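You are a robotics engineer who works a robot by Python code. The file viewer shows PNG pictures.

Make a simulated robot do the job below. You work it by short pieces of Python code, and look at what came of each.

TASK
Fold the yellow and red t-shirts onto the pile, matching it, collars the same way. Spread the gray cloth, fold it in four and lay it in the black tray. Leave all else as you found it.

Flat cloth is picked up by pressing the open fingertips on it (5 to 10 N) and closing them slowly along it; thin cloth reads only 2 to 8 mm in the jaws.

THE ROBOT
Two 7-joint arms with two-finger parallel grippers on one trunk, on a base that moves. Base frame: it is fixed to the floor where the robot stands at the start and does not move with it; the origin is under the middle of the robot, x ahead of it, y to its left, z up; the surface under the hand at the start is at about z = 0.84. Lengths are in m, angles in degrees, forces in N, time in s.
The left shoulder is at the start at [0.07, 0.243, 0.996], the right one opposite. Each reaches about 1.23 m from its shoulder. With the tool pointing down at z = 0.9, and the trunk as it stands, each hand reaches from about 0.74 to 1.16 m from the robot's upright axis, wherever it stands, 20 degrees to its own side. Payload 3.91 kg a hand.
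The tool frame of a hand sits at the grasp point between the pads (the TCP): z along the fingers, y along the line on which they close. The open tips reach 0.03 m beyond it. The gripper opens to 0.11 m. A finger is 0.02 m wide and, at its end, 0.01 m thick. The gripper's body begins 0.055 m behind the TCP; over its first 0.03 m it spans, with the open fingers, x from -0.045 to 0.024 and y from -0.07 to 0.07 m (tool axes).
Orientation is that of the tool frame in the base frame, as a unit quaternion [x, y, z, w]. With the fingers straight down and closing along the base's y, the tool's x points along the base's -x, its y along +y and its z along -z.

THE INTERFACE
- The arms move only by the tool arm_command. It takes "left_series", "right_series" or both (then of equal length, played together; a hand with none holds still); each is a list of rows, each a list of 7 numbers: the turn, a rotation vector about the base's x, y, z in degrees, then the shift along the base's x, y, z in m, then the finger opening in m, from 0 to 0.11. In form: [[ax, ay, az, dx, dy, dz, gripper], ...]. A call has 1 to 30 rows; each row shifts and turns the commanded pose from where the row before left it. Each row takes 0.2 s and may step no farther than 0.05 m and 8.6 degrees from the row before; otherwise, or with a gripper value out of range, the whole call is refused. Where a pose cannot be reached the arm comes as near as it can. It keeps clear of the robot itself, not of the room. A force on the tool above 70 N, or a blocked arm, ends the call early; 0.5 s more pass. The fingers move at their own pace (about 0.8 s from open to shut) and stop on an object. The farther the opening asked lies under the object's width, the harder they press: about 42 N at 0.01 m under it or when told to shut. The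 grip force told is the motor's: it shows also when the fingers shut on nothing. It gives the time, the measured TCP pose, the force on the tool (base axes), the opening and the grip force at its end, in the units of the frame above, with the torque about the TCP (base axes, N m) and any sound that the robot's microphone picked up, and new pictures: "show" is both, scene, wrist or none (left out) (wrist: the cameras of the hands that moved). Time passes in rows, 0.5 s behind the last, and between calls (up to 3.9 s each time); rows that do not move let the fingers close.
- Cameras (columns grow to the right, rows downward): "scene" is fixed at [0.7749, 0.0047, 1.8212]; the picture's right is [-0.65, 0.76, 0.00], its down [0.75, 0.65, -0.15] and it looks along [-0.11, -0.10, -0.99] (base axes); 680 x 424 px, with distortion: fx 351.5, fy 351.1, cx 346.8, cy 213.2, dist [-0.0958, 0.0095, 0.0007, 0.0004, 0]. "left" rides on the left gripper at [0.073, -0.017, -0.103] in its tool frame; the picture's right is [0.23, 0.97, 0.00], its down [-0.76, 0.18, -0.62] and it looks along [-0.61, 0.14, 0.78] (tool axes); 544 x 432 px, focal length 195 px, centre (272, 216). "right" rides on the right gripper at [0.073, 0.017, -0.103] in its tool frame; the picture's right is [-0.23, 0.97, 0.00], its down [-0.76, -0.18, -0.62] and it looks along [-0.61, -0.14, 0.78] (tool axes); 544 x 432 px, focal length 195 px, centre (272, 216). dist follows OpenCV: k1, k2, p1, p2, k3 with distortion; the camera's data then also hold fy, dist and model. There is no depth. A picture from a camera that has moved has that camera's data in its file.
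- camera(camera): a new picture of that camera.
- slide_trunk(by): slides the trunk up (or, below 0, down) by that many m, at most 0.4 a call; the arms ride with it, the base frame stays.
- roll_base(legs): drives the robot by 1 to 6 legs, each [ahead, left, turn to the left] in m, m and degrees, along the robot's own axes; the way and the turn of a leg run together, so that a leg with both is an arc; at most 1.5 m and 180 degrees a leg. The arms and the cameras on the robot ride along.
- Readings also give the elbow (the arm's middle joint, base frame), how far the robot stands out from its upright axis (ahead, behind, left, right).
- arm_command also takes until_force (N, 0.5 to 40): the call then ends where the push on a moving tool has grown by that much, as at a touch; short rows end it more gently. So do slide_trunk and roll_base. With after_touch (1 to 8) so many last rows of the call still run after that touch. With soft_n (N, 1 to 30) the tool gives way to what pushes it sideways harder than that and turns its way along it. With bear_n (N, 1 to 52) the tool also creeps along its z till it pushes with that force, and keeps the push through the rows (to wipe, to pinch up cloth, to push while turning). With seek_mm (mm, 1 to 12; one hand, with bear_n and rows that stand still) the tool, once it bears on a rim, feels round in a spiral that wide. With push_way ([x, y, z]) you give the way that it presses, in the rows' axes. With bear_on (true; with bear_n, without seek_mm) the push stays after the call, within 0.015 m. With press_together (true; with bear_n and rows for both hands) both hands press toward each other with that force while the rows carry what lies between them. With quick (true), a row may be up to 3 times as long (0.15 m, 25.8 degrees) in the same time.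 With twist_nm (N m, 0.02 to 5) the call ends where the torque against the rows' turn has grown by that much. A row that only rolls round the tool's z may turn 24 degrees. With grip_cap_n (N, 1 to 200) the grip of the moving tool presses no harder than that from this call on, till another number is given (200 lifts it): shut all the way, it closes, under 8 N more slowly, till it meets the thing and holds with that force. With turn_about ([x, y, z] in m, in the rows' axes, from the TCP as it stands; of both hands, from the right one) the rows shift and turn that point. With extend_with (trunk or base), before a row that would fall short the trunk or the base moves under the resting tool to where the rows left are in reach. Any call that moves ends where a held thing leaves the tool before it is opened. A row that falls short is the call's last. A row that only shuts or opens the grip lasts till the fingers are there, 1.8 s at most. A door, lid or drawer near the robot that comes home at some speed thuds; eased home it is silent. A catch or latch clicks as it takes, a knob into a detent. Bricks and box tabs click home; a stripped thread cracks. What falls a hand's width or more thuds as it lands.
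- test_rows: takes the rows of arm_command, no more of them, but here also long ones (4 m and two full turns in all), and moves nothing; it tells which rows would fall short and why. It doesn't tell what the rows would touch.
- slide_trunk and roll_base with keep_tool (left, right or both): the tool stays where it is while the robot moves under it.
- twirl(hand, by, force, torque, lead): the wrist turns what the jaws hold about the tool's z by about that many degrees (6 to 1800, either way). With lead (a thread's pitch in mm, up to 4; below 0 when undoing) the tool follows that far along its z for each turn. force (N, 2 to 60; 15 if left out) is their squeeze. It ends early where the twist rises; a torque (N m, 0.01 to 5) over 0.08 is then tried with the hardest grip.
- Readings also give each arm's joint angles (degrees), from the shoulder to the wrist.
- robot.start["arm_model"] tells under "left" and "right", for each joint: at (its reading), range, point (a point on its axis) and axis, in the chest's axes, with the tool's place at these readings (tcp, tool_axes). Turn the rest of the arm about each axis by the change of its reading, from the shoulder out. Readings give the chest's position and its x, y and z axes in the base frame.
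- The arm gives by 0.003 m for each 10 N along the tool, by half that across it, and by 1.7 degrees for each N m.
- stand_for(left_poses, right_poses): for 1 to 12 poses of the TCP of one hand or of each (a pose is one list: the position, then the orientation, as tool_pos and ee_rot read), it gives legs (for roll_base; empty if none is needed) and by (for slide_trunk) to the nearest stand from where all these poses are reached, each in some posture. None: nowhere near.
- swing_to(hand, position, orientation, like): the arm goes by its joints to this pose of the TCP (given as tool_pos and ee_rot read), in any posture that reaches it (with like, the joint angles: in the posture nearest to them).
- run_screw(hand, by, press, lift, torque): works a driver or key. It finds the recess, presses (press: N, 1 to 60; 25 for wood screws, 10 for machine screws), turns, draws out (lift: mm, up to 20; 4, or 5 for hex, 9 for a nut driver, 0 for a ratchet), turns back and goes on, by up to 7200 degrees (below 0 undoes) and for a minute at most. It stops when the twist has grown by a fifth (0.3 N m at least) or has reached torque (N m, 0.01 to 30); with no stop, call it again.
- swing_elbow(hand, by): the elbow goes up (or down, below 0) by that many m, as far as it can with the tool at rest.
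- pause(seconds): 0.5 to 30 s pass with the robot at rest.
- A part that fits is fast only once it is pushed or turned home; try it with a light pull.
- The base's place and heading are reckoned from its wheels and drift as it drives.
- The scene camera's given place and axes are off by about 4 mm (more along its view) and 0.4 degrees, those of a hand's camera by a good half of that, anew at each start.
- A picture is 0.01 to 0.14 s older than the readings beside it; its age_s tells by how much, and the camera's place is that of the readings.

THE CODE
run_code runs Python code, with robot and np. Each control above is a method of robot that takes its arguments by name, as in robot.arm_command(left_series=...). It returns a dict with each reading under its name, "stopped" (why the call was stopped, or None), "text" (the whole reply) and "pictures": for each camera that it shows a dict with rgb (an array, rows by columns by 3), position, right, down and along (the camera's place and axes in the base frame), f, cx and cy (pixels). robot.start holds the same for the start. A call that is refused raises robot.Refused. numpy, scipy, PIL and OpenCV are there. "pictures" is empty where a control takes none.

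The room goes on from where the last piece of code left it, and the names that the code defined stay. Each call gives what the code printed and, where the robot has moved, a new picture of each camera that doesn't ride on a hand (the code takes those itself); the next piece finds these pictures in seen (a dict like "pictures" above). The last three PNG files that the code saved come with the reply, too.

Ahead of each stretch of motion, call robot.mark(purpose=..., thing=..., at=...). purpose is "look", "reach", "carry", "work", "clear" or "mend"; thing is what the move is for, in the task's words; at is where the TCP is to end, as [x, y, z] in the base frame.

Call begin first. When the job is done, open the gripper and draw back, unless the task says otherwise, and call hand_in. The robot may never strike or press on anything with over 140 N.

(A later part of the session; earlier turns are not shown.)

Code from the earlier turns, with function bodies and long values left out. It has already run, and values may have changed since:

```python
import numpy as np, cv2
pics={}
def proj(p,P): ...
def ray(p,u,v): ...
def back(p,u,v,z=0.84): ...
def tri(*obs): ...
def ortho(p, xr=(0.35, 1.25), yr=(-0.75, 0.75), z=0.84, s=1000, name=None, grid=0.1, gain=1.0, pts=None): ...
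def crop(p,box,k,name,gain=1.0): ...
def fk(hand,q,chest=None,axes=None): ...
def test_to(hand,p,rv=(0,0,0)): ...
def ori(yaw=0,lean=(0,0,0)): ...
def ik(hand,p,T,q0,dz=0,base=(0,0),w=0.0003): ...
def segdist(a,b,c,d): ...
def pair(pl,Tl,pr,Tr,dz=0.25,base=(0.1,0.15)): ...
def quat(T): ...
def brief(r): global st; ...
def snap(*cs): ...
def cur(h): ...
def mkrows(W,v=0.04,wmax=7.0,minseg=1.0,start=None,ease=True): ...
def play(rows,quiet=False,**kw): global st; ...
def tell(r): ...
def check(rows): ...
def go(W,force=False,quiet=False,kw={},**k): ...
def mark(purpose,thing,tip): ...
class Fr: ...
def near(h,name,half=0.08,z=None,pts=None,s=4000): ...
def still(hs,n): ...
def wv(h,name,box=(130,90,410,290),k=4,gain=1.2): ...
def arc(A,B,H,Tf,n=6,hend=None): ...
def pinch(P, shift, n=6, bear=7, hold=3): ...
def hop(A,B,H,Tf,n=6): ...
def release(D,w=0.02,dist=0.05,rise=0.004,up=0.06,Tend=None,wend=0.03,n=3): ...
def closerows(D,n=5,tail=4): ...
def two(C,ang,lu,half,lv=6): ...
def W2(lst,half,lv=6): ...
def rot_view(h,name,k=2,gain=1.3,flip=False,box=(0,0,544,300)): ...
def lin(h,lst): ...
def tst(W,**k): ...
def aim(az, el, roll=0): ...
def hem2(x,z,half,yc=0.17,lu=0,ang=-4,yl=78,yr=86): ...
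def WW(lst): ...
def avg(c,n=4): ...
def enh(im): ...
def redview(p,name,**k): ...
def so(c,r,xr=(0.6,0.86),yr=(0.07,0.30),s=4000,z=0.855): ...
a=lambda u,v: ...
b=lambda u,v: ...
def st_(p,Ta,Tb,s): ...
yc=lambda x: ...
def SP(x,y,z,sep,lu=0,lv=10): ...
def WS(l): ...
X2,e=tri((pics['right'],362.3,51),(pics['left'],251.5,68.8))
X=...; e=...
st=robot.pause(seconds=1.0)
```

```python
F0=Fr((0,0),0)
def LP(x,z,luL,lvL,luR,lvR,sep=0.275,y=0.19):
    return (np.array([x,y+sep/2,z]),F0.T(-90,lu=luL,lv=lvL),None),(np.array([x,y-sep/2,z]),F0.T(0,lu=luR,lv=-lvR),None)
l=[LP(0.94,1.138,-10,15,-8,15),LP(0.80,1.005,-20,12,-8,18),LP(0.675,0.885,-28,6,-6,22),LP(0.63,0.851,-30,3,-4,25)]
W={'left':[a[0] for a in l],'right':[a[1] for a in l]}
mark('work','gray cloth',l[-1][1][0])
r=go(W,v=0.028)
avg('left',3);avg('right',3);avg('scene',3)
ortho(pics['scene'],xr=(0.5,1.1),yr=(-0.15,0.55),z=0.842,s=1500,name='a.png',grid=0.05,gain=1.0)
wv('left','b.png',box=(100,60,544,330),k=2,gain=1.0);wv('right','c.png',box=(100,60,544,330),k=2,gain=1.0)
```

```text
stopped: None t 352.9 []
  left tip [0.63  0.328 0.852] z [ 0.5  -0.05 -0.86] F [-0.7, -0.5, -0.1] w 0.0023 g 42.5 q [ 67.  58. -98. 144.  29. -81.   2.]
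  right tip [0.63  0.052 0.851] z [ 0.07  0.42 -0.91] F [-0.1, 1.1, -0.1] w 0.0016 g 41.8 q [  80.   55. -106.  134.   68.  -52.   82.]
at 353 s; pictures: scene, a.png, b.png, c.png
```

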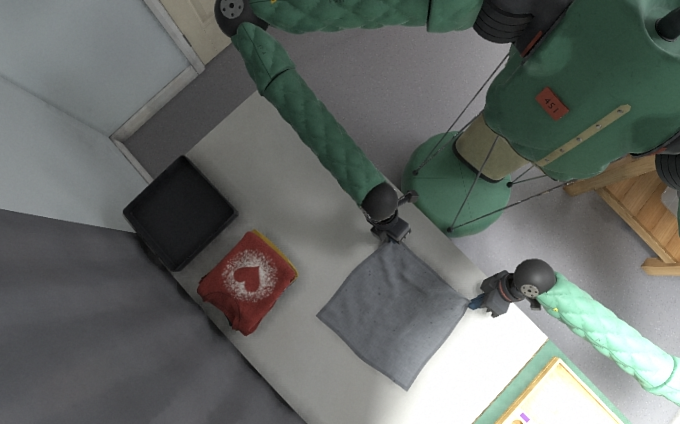

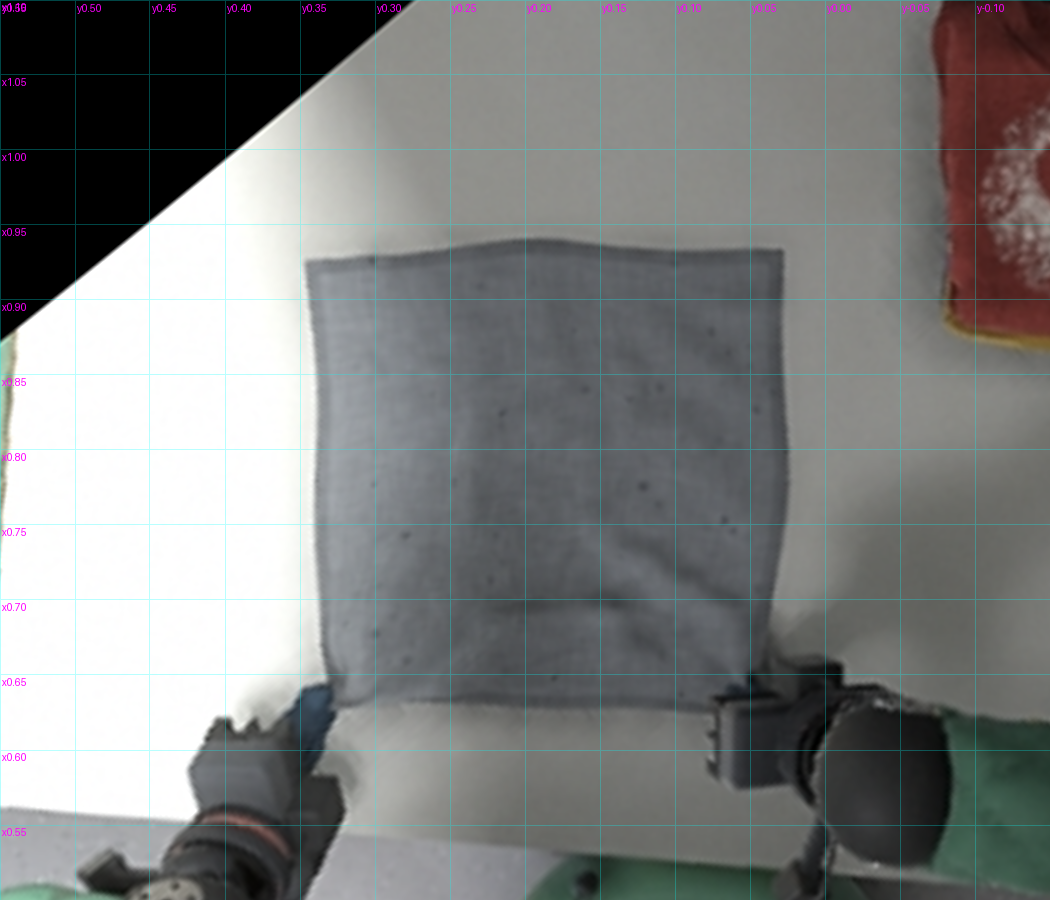

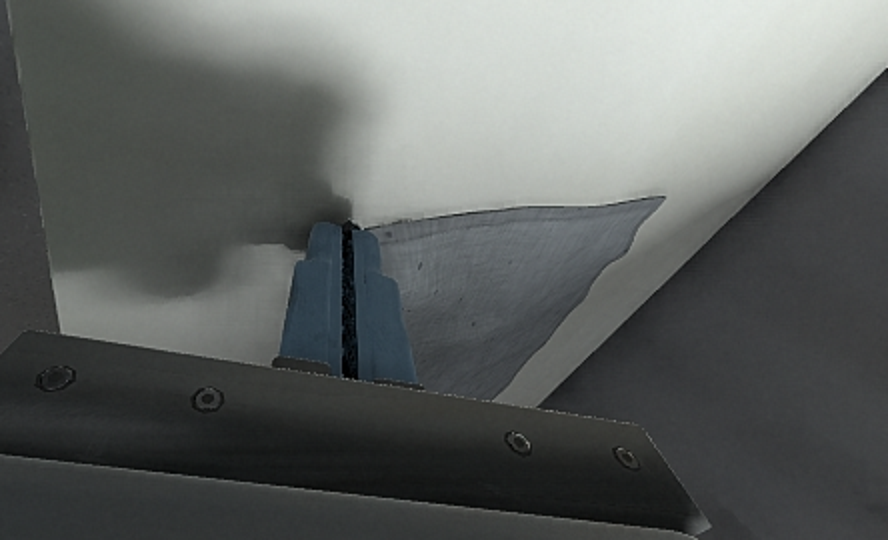

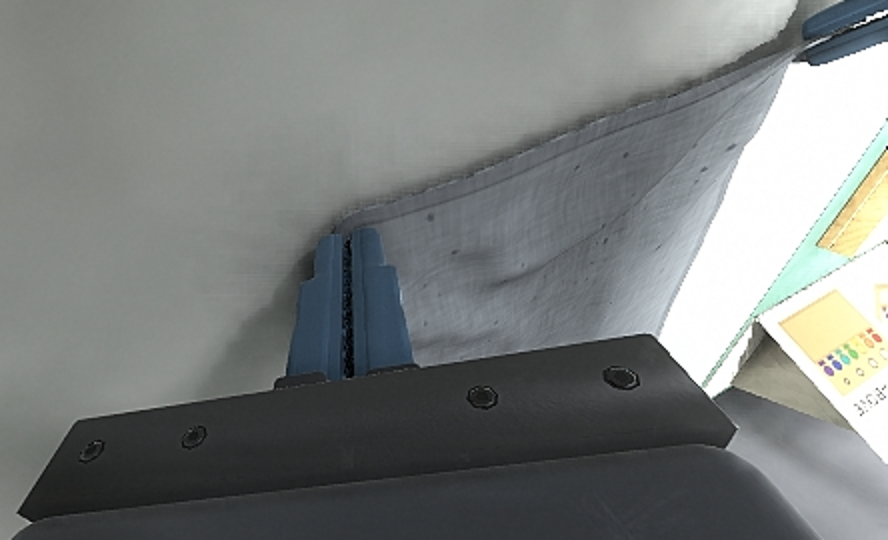

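```python
pL,TL=cur('left');pR,TR=cur('right')
mark('clear','gray cloth',pL+[-0.015,0.005,0.03])
W={'left':[(pL+[0,0,0.002],None,0.018),(pL+[-0.004,0,0.003],None,0.018),(pL+[-0.02,0.004,0.035],F0.T(-95,lu=-24,lv=3),0.024)],
   'right':[(pR+[0,0,0.001],None,0.016),(pR+[0,-0.003,0.002],None,0.016),(pR+[0.002,-0.012,0.022],F0.T(0,lu=-2,lv=-14),0.024)]}
r=go(W,v=[0.002,0.003,0.02],ease=False,quiet=True)
mark('reach','gray cloth',[0.917,0.038,0.868])
W={'left':[([0.72,0.24,0.935],F0.T(-130,lu=-10),0.028),([0.89,0.065,0.905],F0.T(-172),0.028),([0.917,0.038,0.868],F0.T(-180),0.028)],
   'right':[([0.633,0.040,0.872],F0.T(0,lv=-4),0.028),([0.634,0.040,0.869],F0.T(0),0.028),([0.634,0.040,0.868],F0.T(0),0.028)]}
r=go(W,v=0.04,wmax=7.5)
avg('left',3);avg('right',3);avg('scene',3)
ortho(pics['scene'],xr=(0.55,1.0),yr=(-0.1,0.45),z=0.842,s=1500,name='a.png',grid=0.05,gain=1.0)
near('left','b.png',half=0.06,z=0.842,s=5000);near('right','c.png',half=0.06,z=0.842,s=5000)
```

```text
TEST: left hand would fall short: row 5 (row 5: joint 4 at its end (1 is at the shoulder); short by 0.021 m and 3.0 degrees; the last pose is in reach with the trunk moved by 0.05 m; with extend_with the robot looks for a place from which the rows are in reach)
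Traceback (most recent call last):
  File "code100", line 5, in <module>
    r=go(W,v=[0.002,0.003,0.02],ease=False,quiet=True)
  File "code9", line 72, in go
    if not check(rows) and not force: raise RuntimeError('not in reach')
                                      ^^^^^^^^^^^^^^^^^^^^^^^^^^^^^^^^^^
RuntimeError: not in reach
at 353 s; pictures: scene
```

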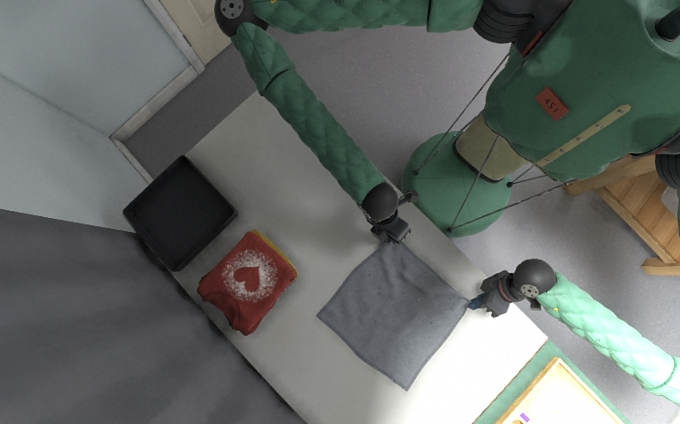

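```python
W1={'left':[(pL+[0,0,0.002],F0.T(-90,lu=-28,lv=3),0.018),(pL+[-0.003,0,0.004],F0.T(-90,lu=-26,lv=3),0.018),(pL+[-0.012,0.004,0.032],F0.T(-95,lu=-13,lv=3),0.024)],
   'right':[(pR+[0,0,0.001],None,0.016),(pR+[0,-0.003,0.002],None,0.016),(pR+[0.002,-0.012,0.022],F0.T(0,lu=-2,lv=-14),0.024)]}
W2_={'left':[([0.72,0.24,0.935],F0.T(-130,lu=-4),0.028),([0.89,0.065,0.905],F0.T(-172),0.028),([0.917,0.038,0.868],F0.T(-180),0.028)],
   'right':[([0.633,0.040,0.872],F0.T(0,lv=-4),0.028),([0.634,0.040,0.869],F0.T(0),0.028),([0.634,0.040,0.868],F0.T(0),0.028)]}
r1=mkrows(W1,v=[0.0015,0.003,0.02],ease=False)
r2=mkrows(W2_,v=0.04,wmax=7.5,start={h:W1[h][-1] for h in W1})
print(len(r1['left_series']),len(r2['left_series']))
ok=check({k:r1[k]+r2[k] for k in r1}); print(ok)
if ok:
    mark('clear','gray cloth',W1['left'][-1][0]); play(r1,quiet=True)
    mark('reach','gray cloth',[0.917,0.038,0.868]); play(r2)
    avg('left',3);avg('right',3);avg('scene',3)
    ortho(pics['scene'],xr=(0.55,1.0),yr=(-0.1,0.45),z=0.842,s=1500,name='a.png',grid=0.05,gain=1.0)
    near('left','b.png',half=0.06,z=0.842,s=5000);near('right','c.png',half=0.06,z=0.842,s=5000)
```

```text
5 15
True
stopped: None t 358.5 []
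  left tip [0.917 0.038 0.868] z [ 0.    0.01 -1.  ] F [-1.0, 0.5, -0.2] w 0.0273 g 0.0 q [  82.   14.  -95.   83.   82.  -82. -110.]
  right tip [0.634 0.04  0.868] z [ 0.    0.01 -1.  ] F [0.1, -0.1, -0.2] w 0.0265 g 0.1 q [  89.   44. -109.  132.   75.  -76.   90.]
at 359 s; pictures: scene, a.png, b.png, c.png
```

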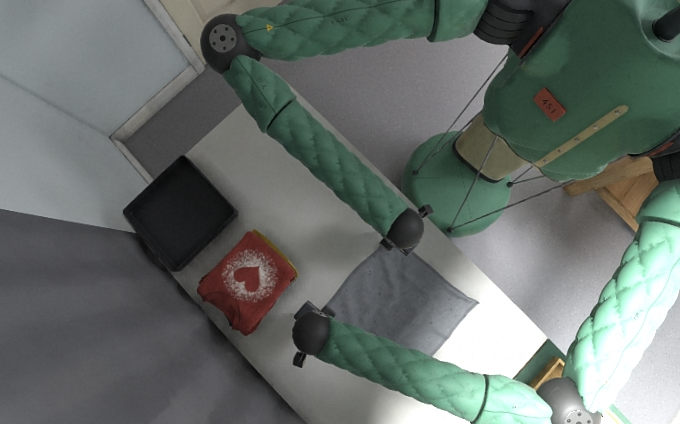

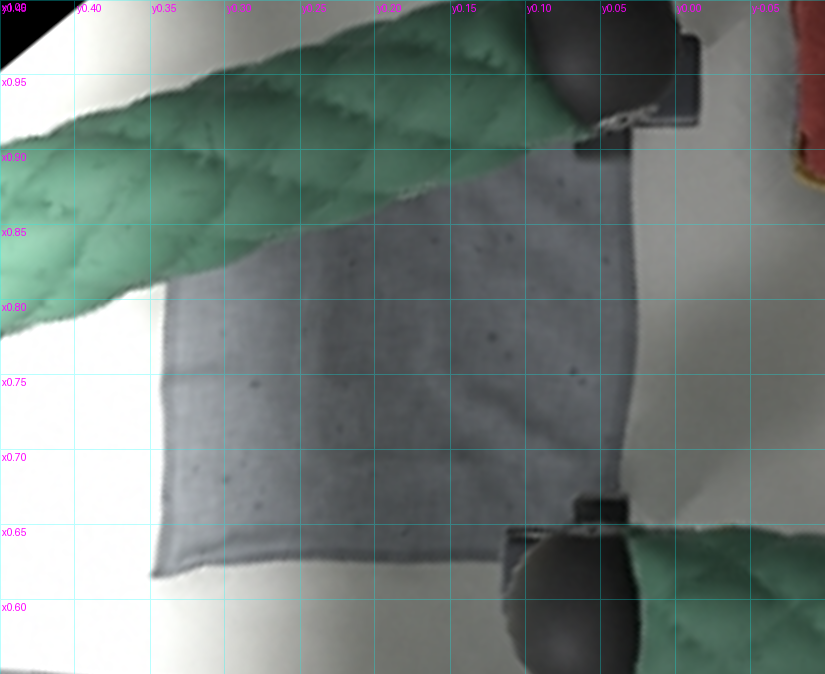

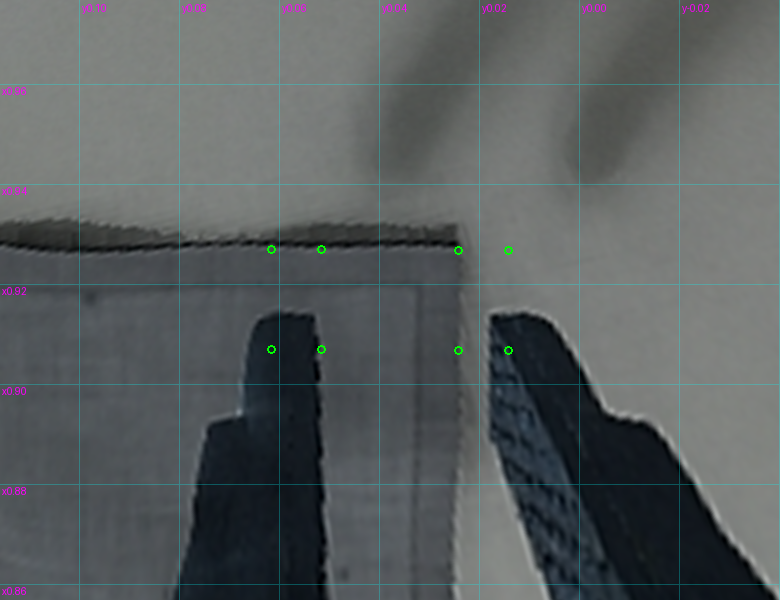

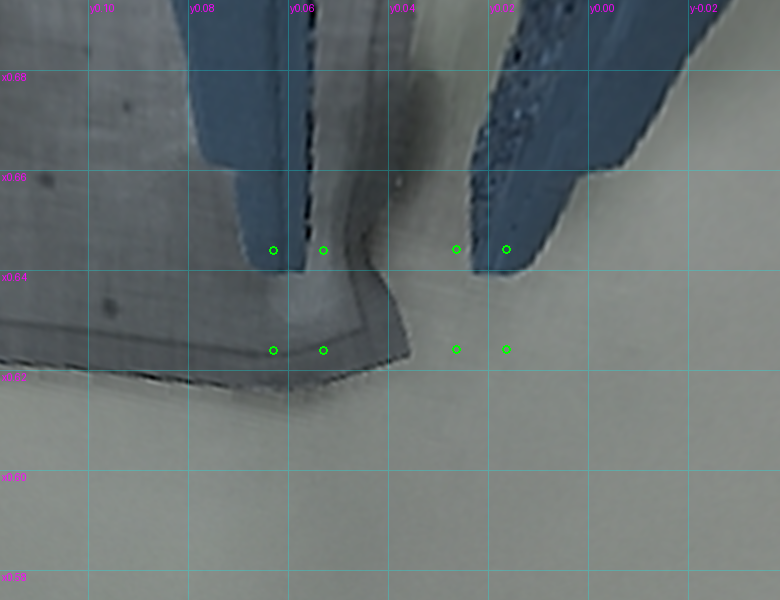

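```python
PL=np.array([0.918,0.0395,0.846]); PR=np.array([0.629,0.047,0.846])
mark('reach','gray cloth',PR)
r=pinch({'left':(PL,F0.T(-180)),'right':(PR,F0.T(0))},{'left':[0,0.006,0],'right':[0,0.004,0]},n=4)
avg('left',3);avg('right',3);avg('scene',3)
wv('left','a.png',box=(200,120,360,260),k=5,gain=1.5);wv('right','b.png',box=(200,120,360,260),k=5,gain=1.2)
ortho(pics['scene'],xr=(0.55,1.0),yr=(-0.1,0.45),z=0.842,s=1500,name='c.png',grid=0.05,gain=1.0)
```

```text
pressed [('left', array([0.917, 0.04 , 0.841]), [-0.2, -0.3, 5.3]), ('right', array([0.628, 0.048, 0.842]), [-0.5, -0.8, 6.4])]
stopped: None t 362.2 []
  left tip [0.918 0.044 0.841] z [-0.   -0.01 -1.  ] F [-1.2, -1.4, 7.3] w 0.0 g 12.5 q [  80.   15.  -95.   82.   81.  -81. -112.]
  right tip [0.629 0.051 0.842] z [-0.  0. -1.] F [-0.2, -1.7, 6.8] w 0.0023 g 36.8 q [  86.   42. -110.  130.   72.  -75.   91.]
at 362 s; pictures: scene, a.png, b.png, c.png
```

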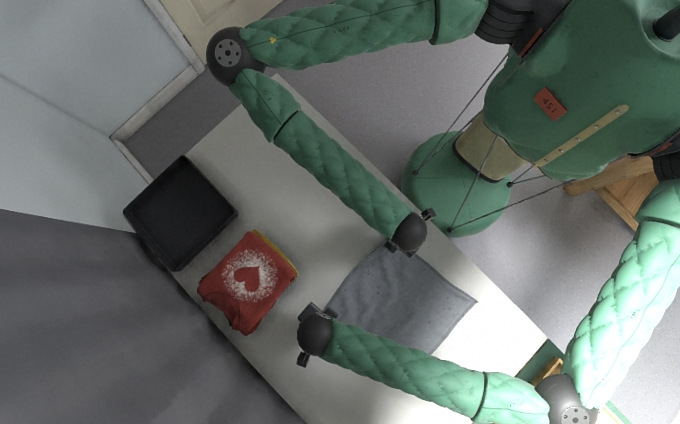

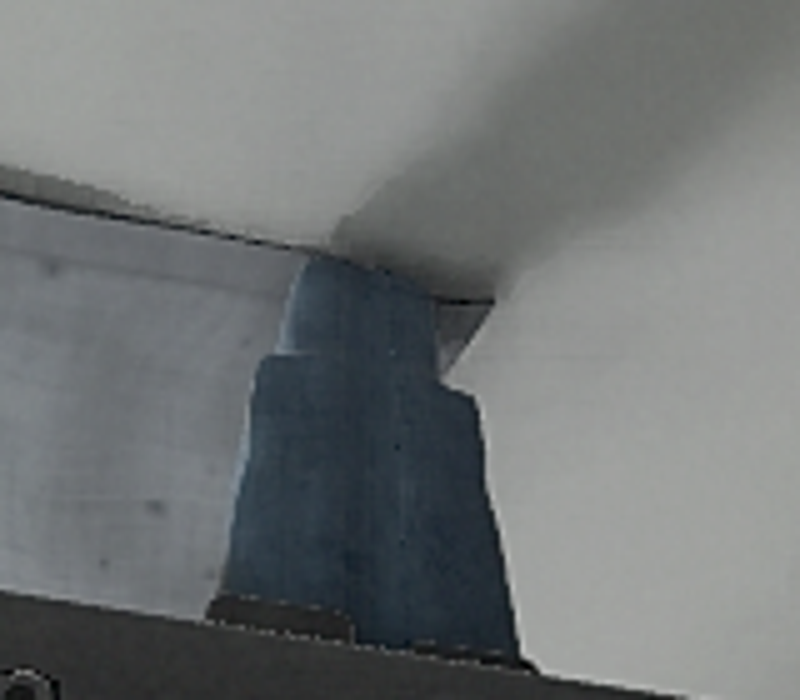

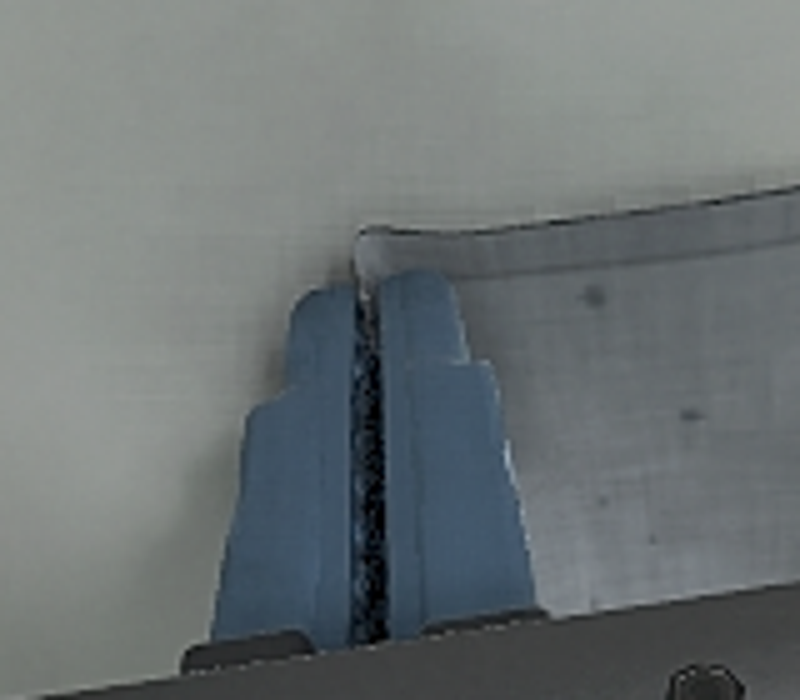

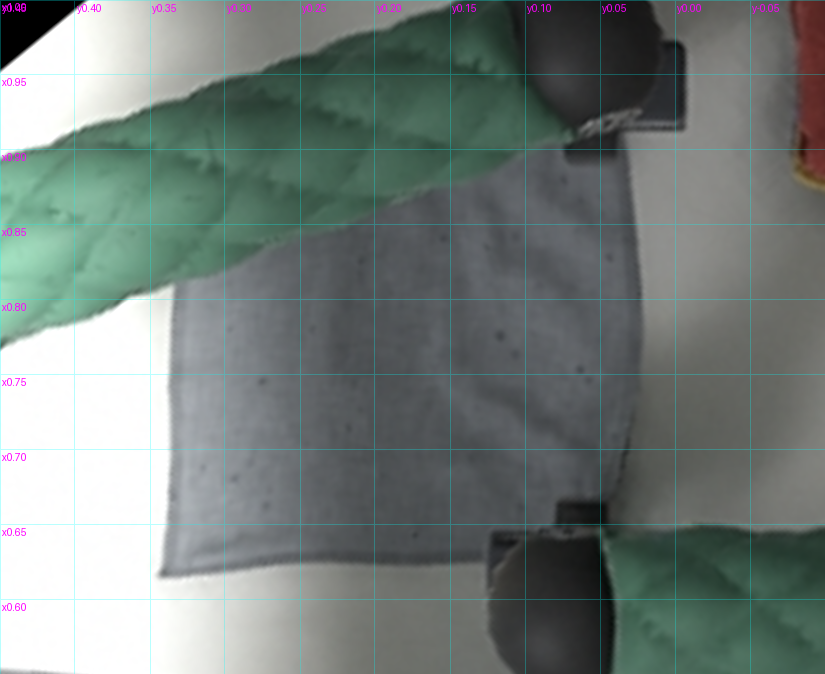

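```python
PL=np.array([0.916,0.048,0.848])
mark('mend','gray cloth',PL)
r=go({'left':[([0.917,0.045,0.848],None,0.0),(PL+[0,0,0.001],None,0.032),(PL+[0,0,0.001],None,0.032)]},v=0.008,ease=False)
avg('left',3); near('left','b.png',half=0.05,z=0.842,s=5000)
```

```text
stopped: None t 363.1 []
  left tip [0.916 0.05  0.846] z [-0.01 -0.01 -1.  ] F [-1.1, 0.2, -0.4] w 0.032 g 0.1 q [  80.   16.  -95.   83.   81.  -81. -111.]
  right tip [0.629 0.051 0.842] z [-0.  0. -1.] F [0.0, -1.3, 6.5] w 0.0023 g 36.4 q [  86.   42. -110.  131.   72.  -75.   91.]
at 363 s; pictures: scene, b.png
```

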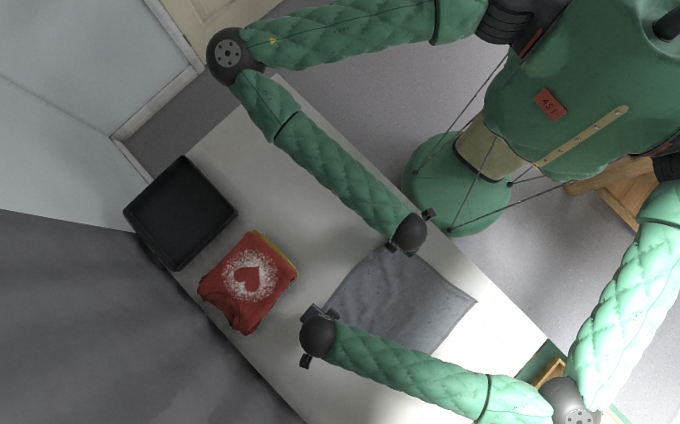

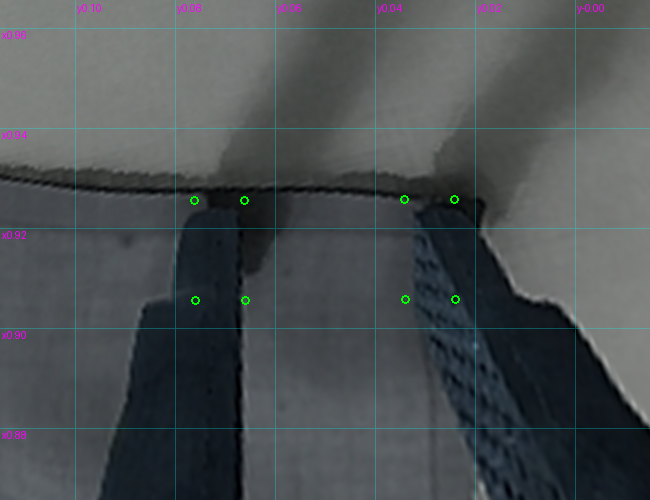

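```python
PL=np.array([0.916,0.0415,0.845])
r=pinch({'left':(PL,F0.T(-180))},{'left':[0,0.003,0]},n=7,bear=8)
avg('left',3)
wv('left','a.png',box=(200,120,360,260),k=5,gain=1.5)
```

```text
pressed [('left', array([0.916, 0.041, 0.841]), [-0.3, -0.7, 8.4])]
stopped: None t 368.3 []
  left tip [0.916 0.043 0.841] z [ 0. -0. -1.] F [-1.4, -0.3, 7.8] w 0.002 g 41.8 q [  80.   15.  -95.   83.   81.  -81. -111.]
  right tip [0.629 0.051 0.842] z [-0.  0. -1.] F [0.1, -1.0, 6.5] w 0.0023 g 36.5 q [  86.   42. -110.  130.   72.  -75.   91.]
at 368 s; pictures: scene, a.png
```

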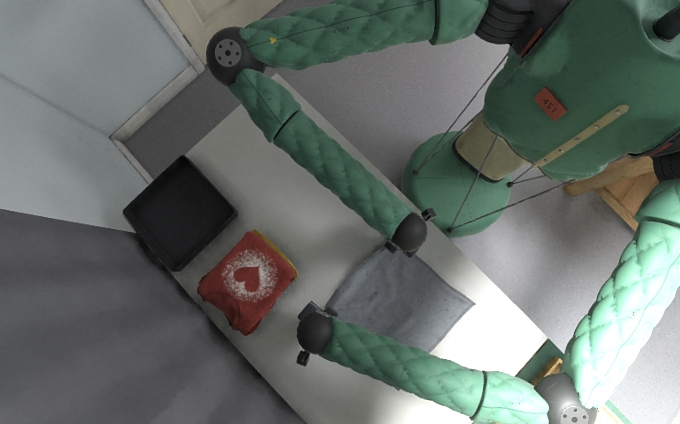

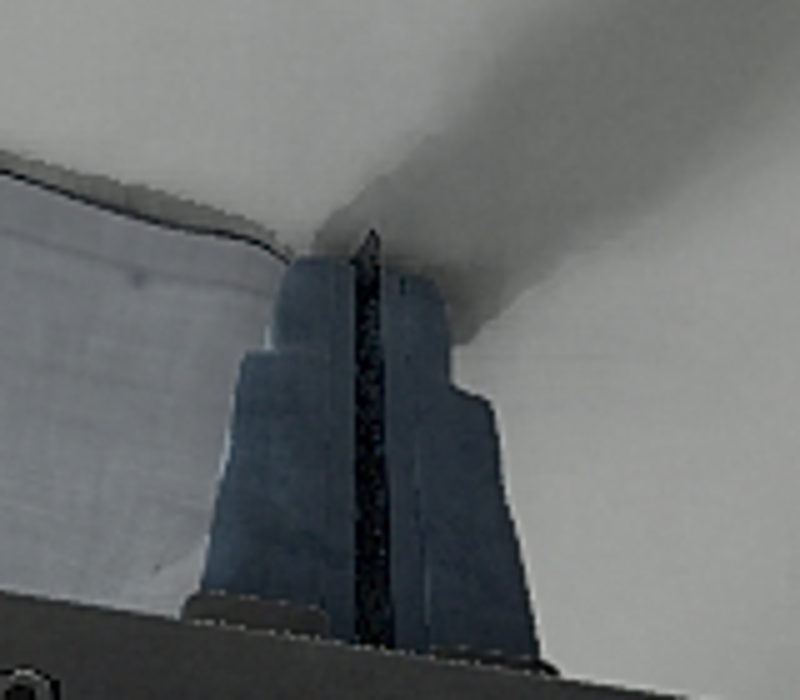

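```python
avg('scene',4);avg('right',3)
ortho(pics['scene'],xr=(0.58,0.98),yr=(-0.05,0.40),z=0.842,s=2000,name='a.png',grid=0.05,gain=1.0)
ortho(pics['left'],xr=(0.58,0.98),yr=(-0.05,0.40),z=0.842,s=2000,name='b.png',grid=0.05,gain=1.2)
ortho(pics['right'],xr=(0.58,0.98),yr=(-0.05,0.40),z=0.842,s=2000,name='c.png',grid=0.05,gain=1.2)
```

```text
at 368 s; pictures: a.png, b.png, c.png
```

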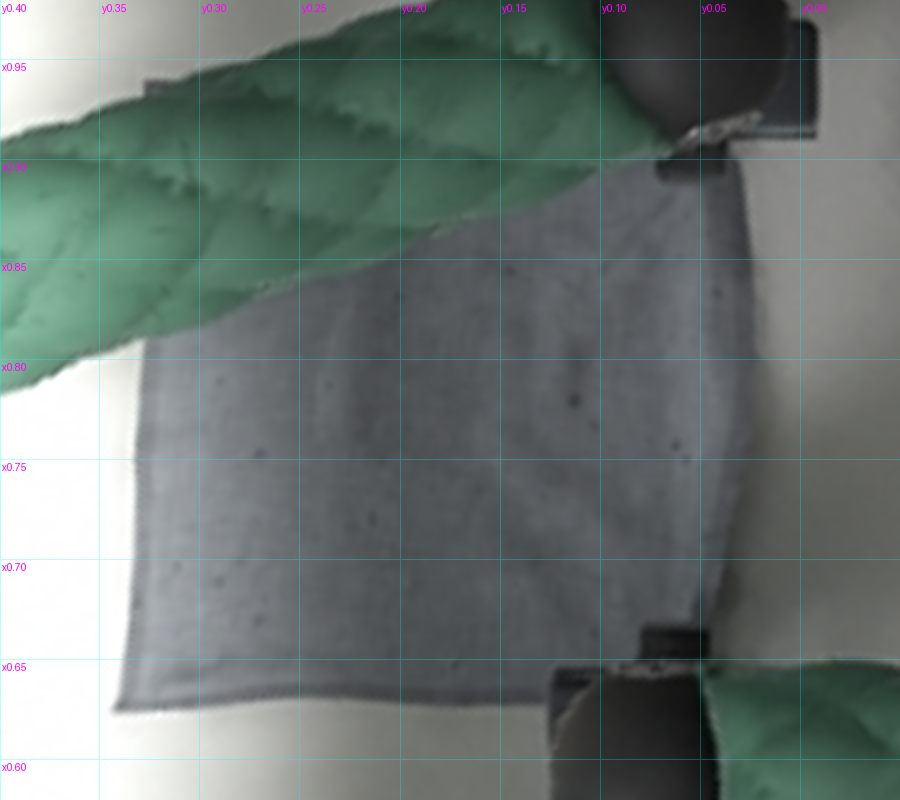

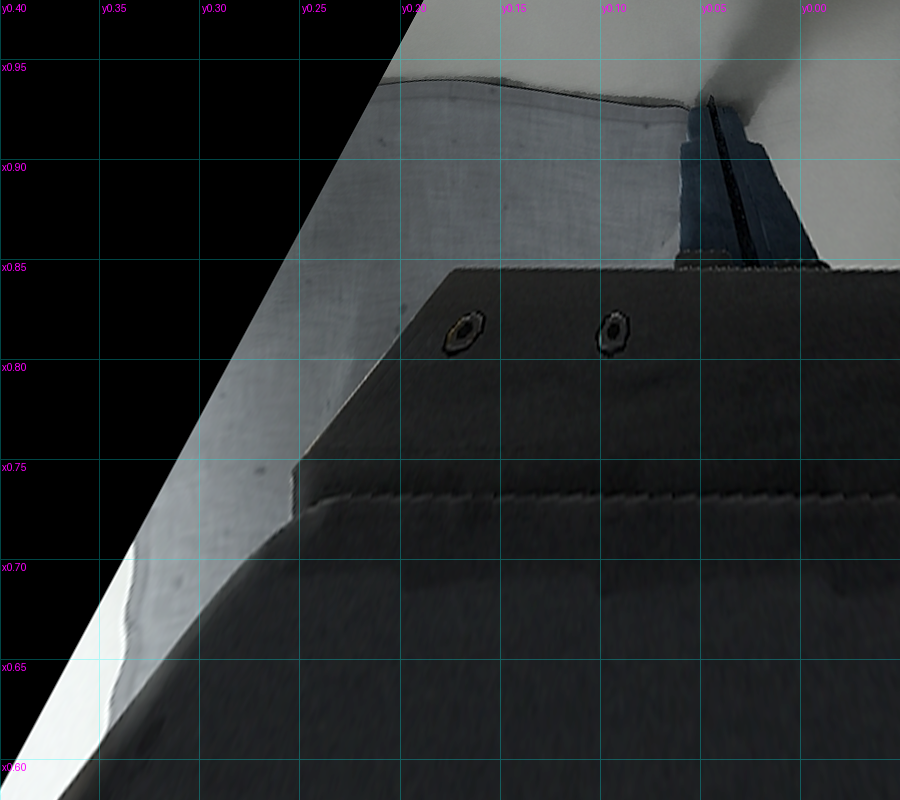

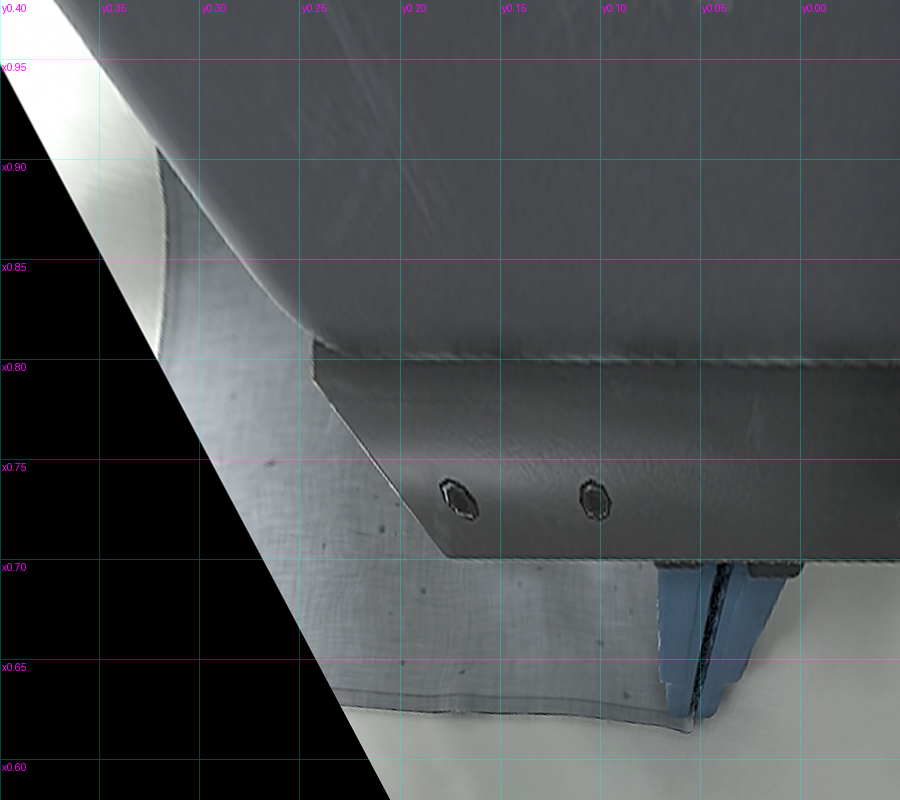

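```python
pL,_=cur('left');pR,_=cur('right')
EL=np.array([0.925,0.285]);ER=np.array([0.637,0.306])
def foldW(leanL,leanR,prof):
    W={'left':[],'right':[]}
    for s,hh,f in prof:
        W['left'].append((np.r_[pL[:2]+(EL-pL[:2])*s,0.842+hh],F0.T(-180,lv=leanL*f),None))
        W['right'].append((np.r_[pR[:2]+(ER-pR[:2])*s,0.842+hh],F0.T(0,lv=leanR*f),None))
    return W
prof=[(0.10,0.04,0.05),(0.30,0.086,0.3),(0.52,0.102,0.6),(0.75,0.072,0.9),(0.93,0.026,1.0)]
for a,b in [(45,45),(45,38),(45,30)]:
    rows=mkrows(foldW(a,b,prof+[(1.12,0.014,1.0)]),v=0.022); print(a,b,len(rows['left_series']),check(rows))
```

```text
45 45 19 True
45 38 19 True
45 30 19 True
at 368 s; pictures: scene
```

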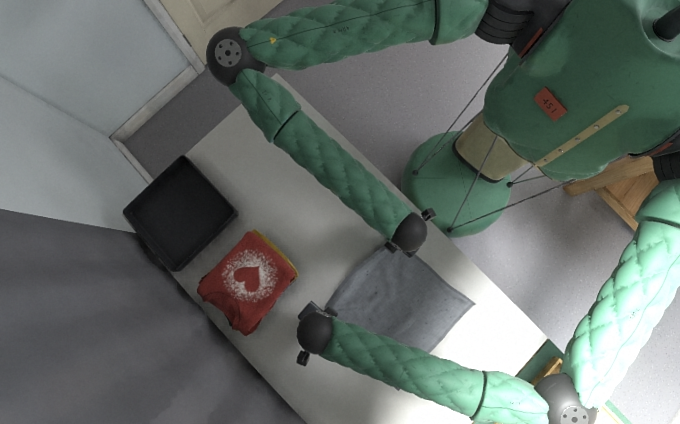

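```python
W=foldW(45,45,prof)
mark('work','gray cloth',[ER[0],ER[1],0.856])
r=go(W,v=0.022)
avg('scene',4);avg('right',3);avg('left',3)
ortho(pics['scene'],xr=(0.58,0.98),yr=(0.05,0.45),z=0.845,s=2000,name='a.png',grid=0.05,gain=1.0)
wv('left','b.png',box=(60,60,460,300),k=3,gain=1.1);wv('right','c.png',box=(84,60,484,300),k=3,gain=1.1)
```

```text
stopped: None t 372.7 []
  left tip [0.924 0.268 0.864] z [ 0.   -0.71 -0.71] F [-1.4, 0.4, -0.3] w 0.0016 g 42.0 q [  62.   45.  -73.   92.  106.  -58. -146.]
  right tip [0.636 0.288 0.866] z [-0.   -0.71 -0.7 ] F [1.1, -1.3, -0.3] w 0.0023 g 36.0 q [  98.  -10. -122.   99.  104. -100.  103.]
at 373 s; pictures: scene, a.png, b.png, c.png
```

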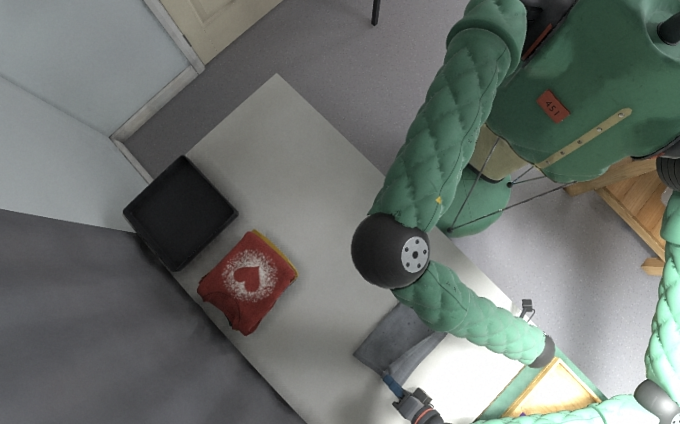

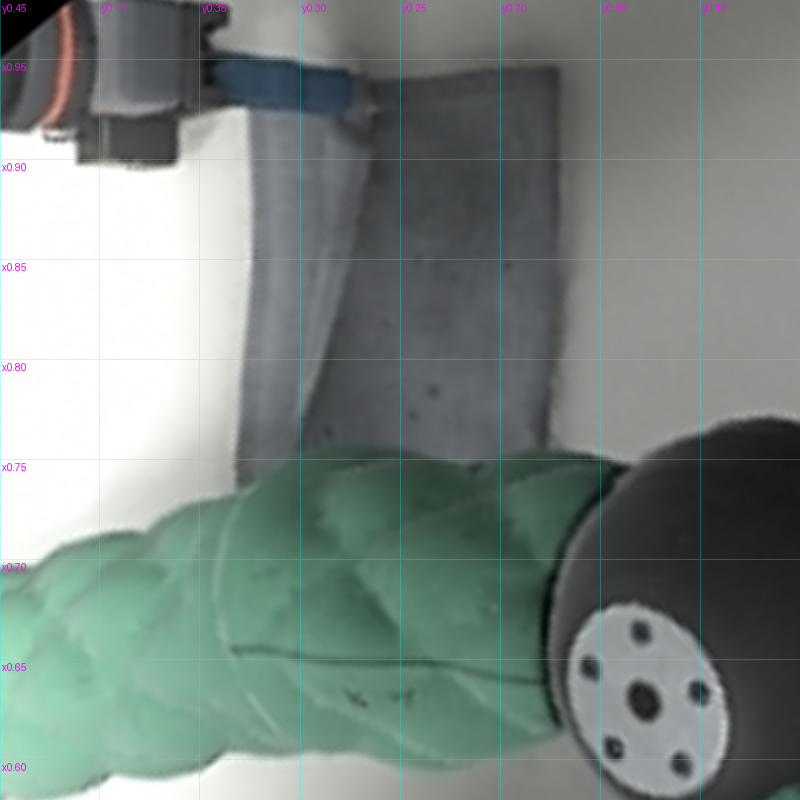

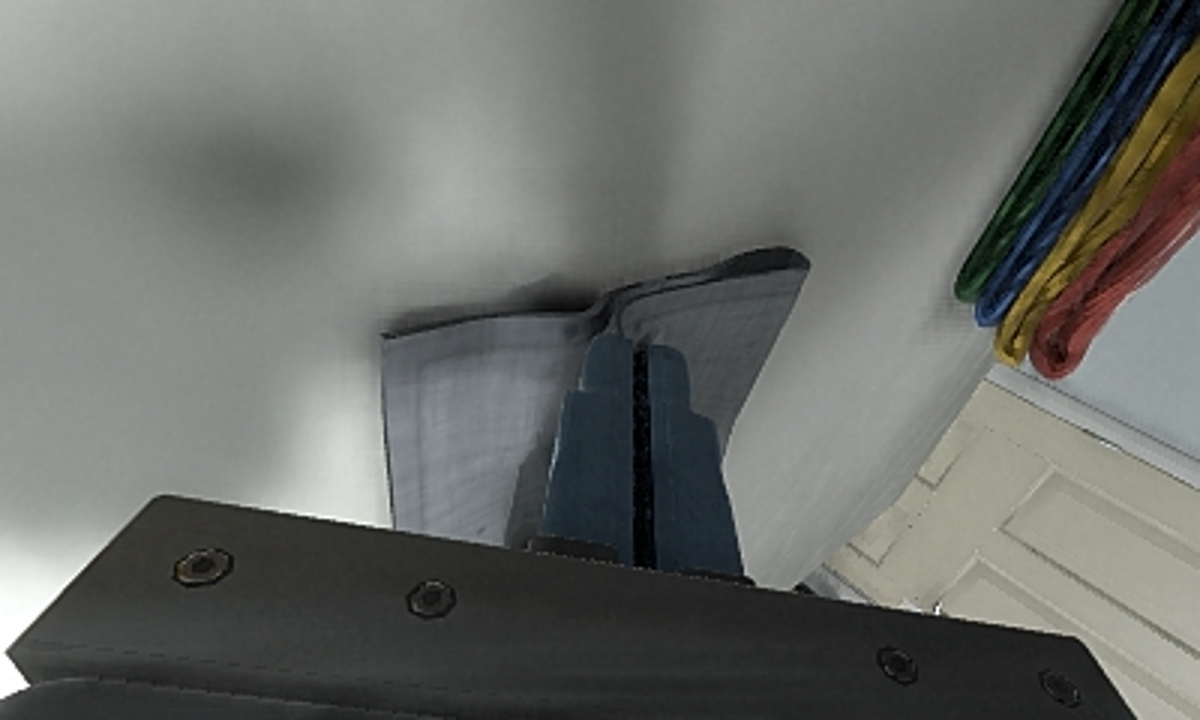

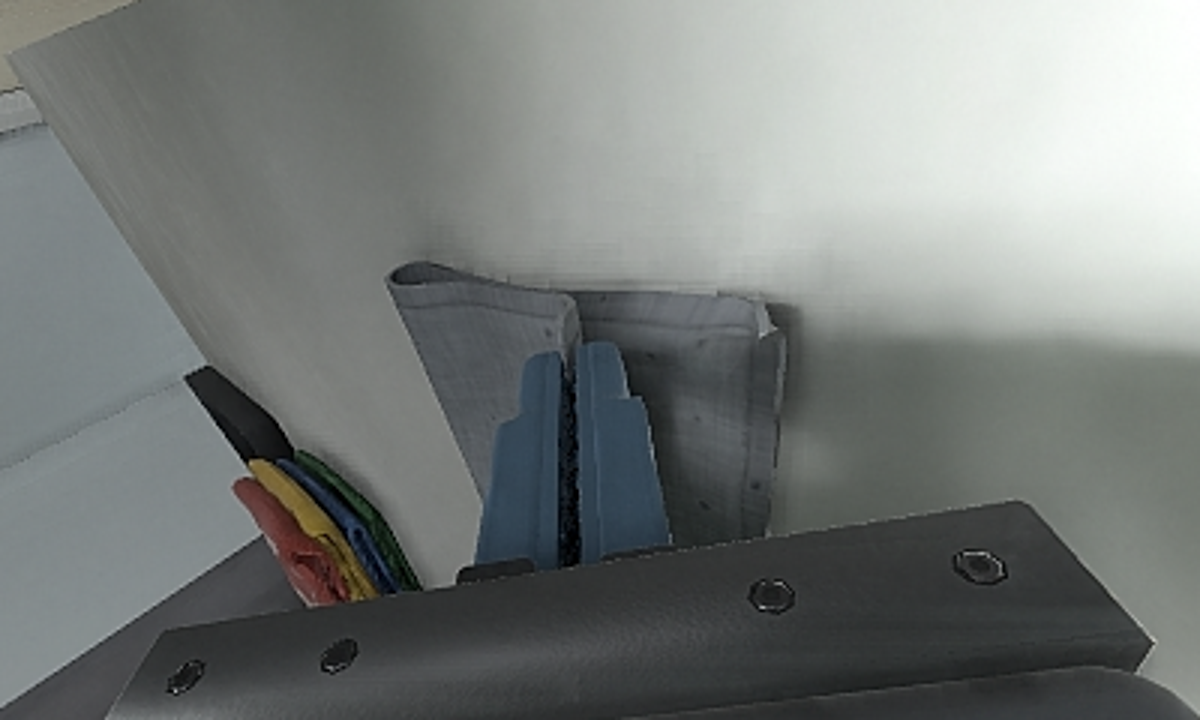

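```python
avg('scene',8)
ortho(pics['scene'],xr=(0.73,0.97),yr=(0.14,0.38),z=0.85,s=4000,name='a.png',grid=None,gain=1.3)
wv('left','b.png',box=(180,120,340,260),k=6,gain=1.6);wv('right','c.png',box=(200,130,360,260),k=6,gain=1.4)
for uv in [(60+385/3,60+337/3),(60+808/3,60+265/3)]: print('L',back(pics['left'],*uv,0.843),back(pics['left'],*uv,0.848))
for uv in [(84+388/3,60+278/3),(84+775/3,60+325/3),(84+755/3,60+298/3)]: print('R',back(pics['right'],*uv,0.843),back(pics['right'],*uv,0.848))
```

```text
L [0.935 0.322 0.843] [0.938 0.325 0.848]
L [0.934 0.149 0.843] [0.937 0.16  0.848]
R [0.634 0.16  0.843] [0.631 0.171 0.848]
R [0.626 0.335 0.843] [0.623 0.338 0.848]
R [0.62  0.33  0.843] [0.618 0.333 0.848]
at 373 s; pictures: a.png, b.png, c.png
```

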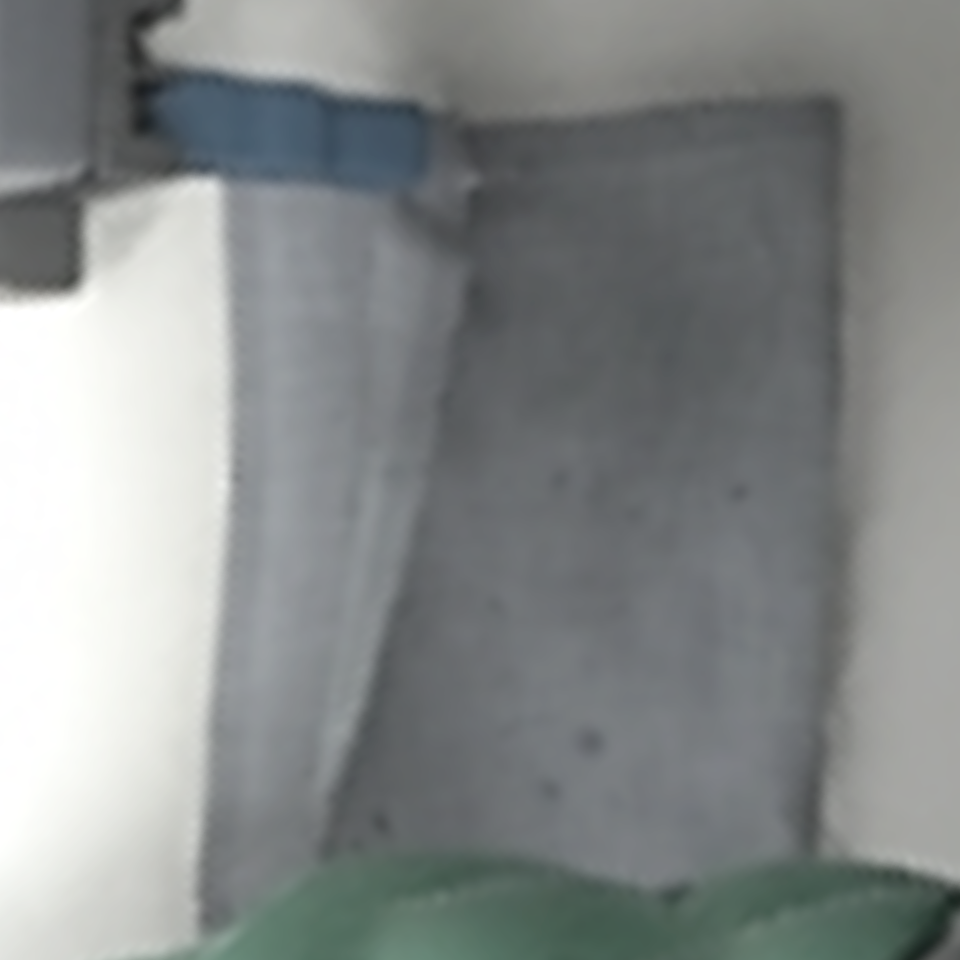

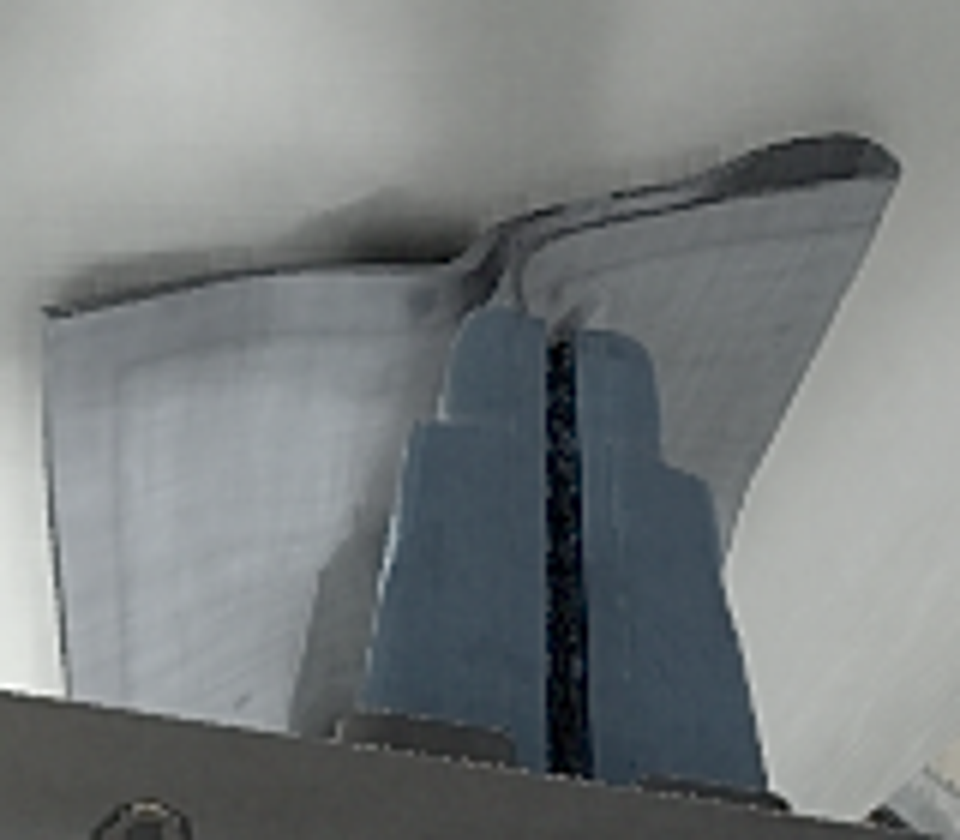

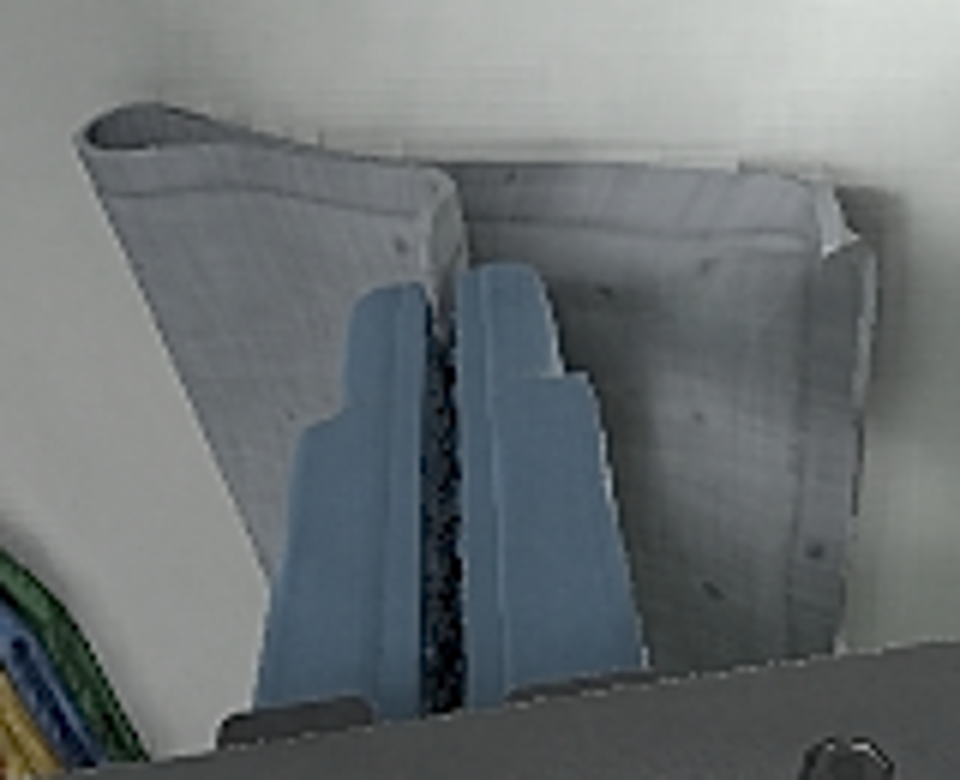

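```python
r=go({'left':[([0.927,0.294,0.858],None,None)],'right':[([0.636,0.312,0.858],None,None)]},v=0.012)
avg('scene',6);avg('right',3);avg('left',3)
ortho(pics['scene'],xr=(0.70,0.97),yr=(0.14,0.38),z=0.848,s=3500,name='a.png',grid=0.02,gain=1.3)
wv('left','b.png',box=(180,120,360,260),k=5,gain=1.6);wv('right','c.png',box=(180,130,360,260),k=5,gain=1.4)
```

```text
stopped: None t 373.9 []
  left tip [0.926 0.294 0.858] z [-0.   -0.71 -0.71] F [-2.4, 0.1, -0.8] w 0.0016 g 41.6 q [  61.   46.  -72.   92.  107.  -59. -149.]
  right tip [0.636 0.312 0.857] z [-0.   -0.71 -0.7 ] F [2.3, -1.2, -0.1] w 0.0023 g 36.1 q [  97.  -12. -121.   96.  104. -101.  102.]
at 374 s; pictures: scene, a.png, b.png, c.png
```

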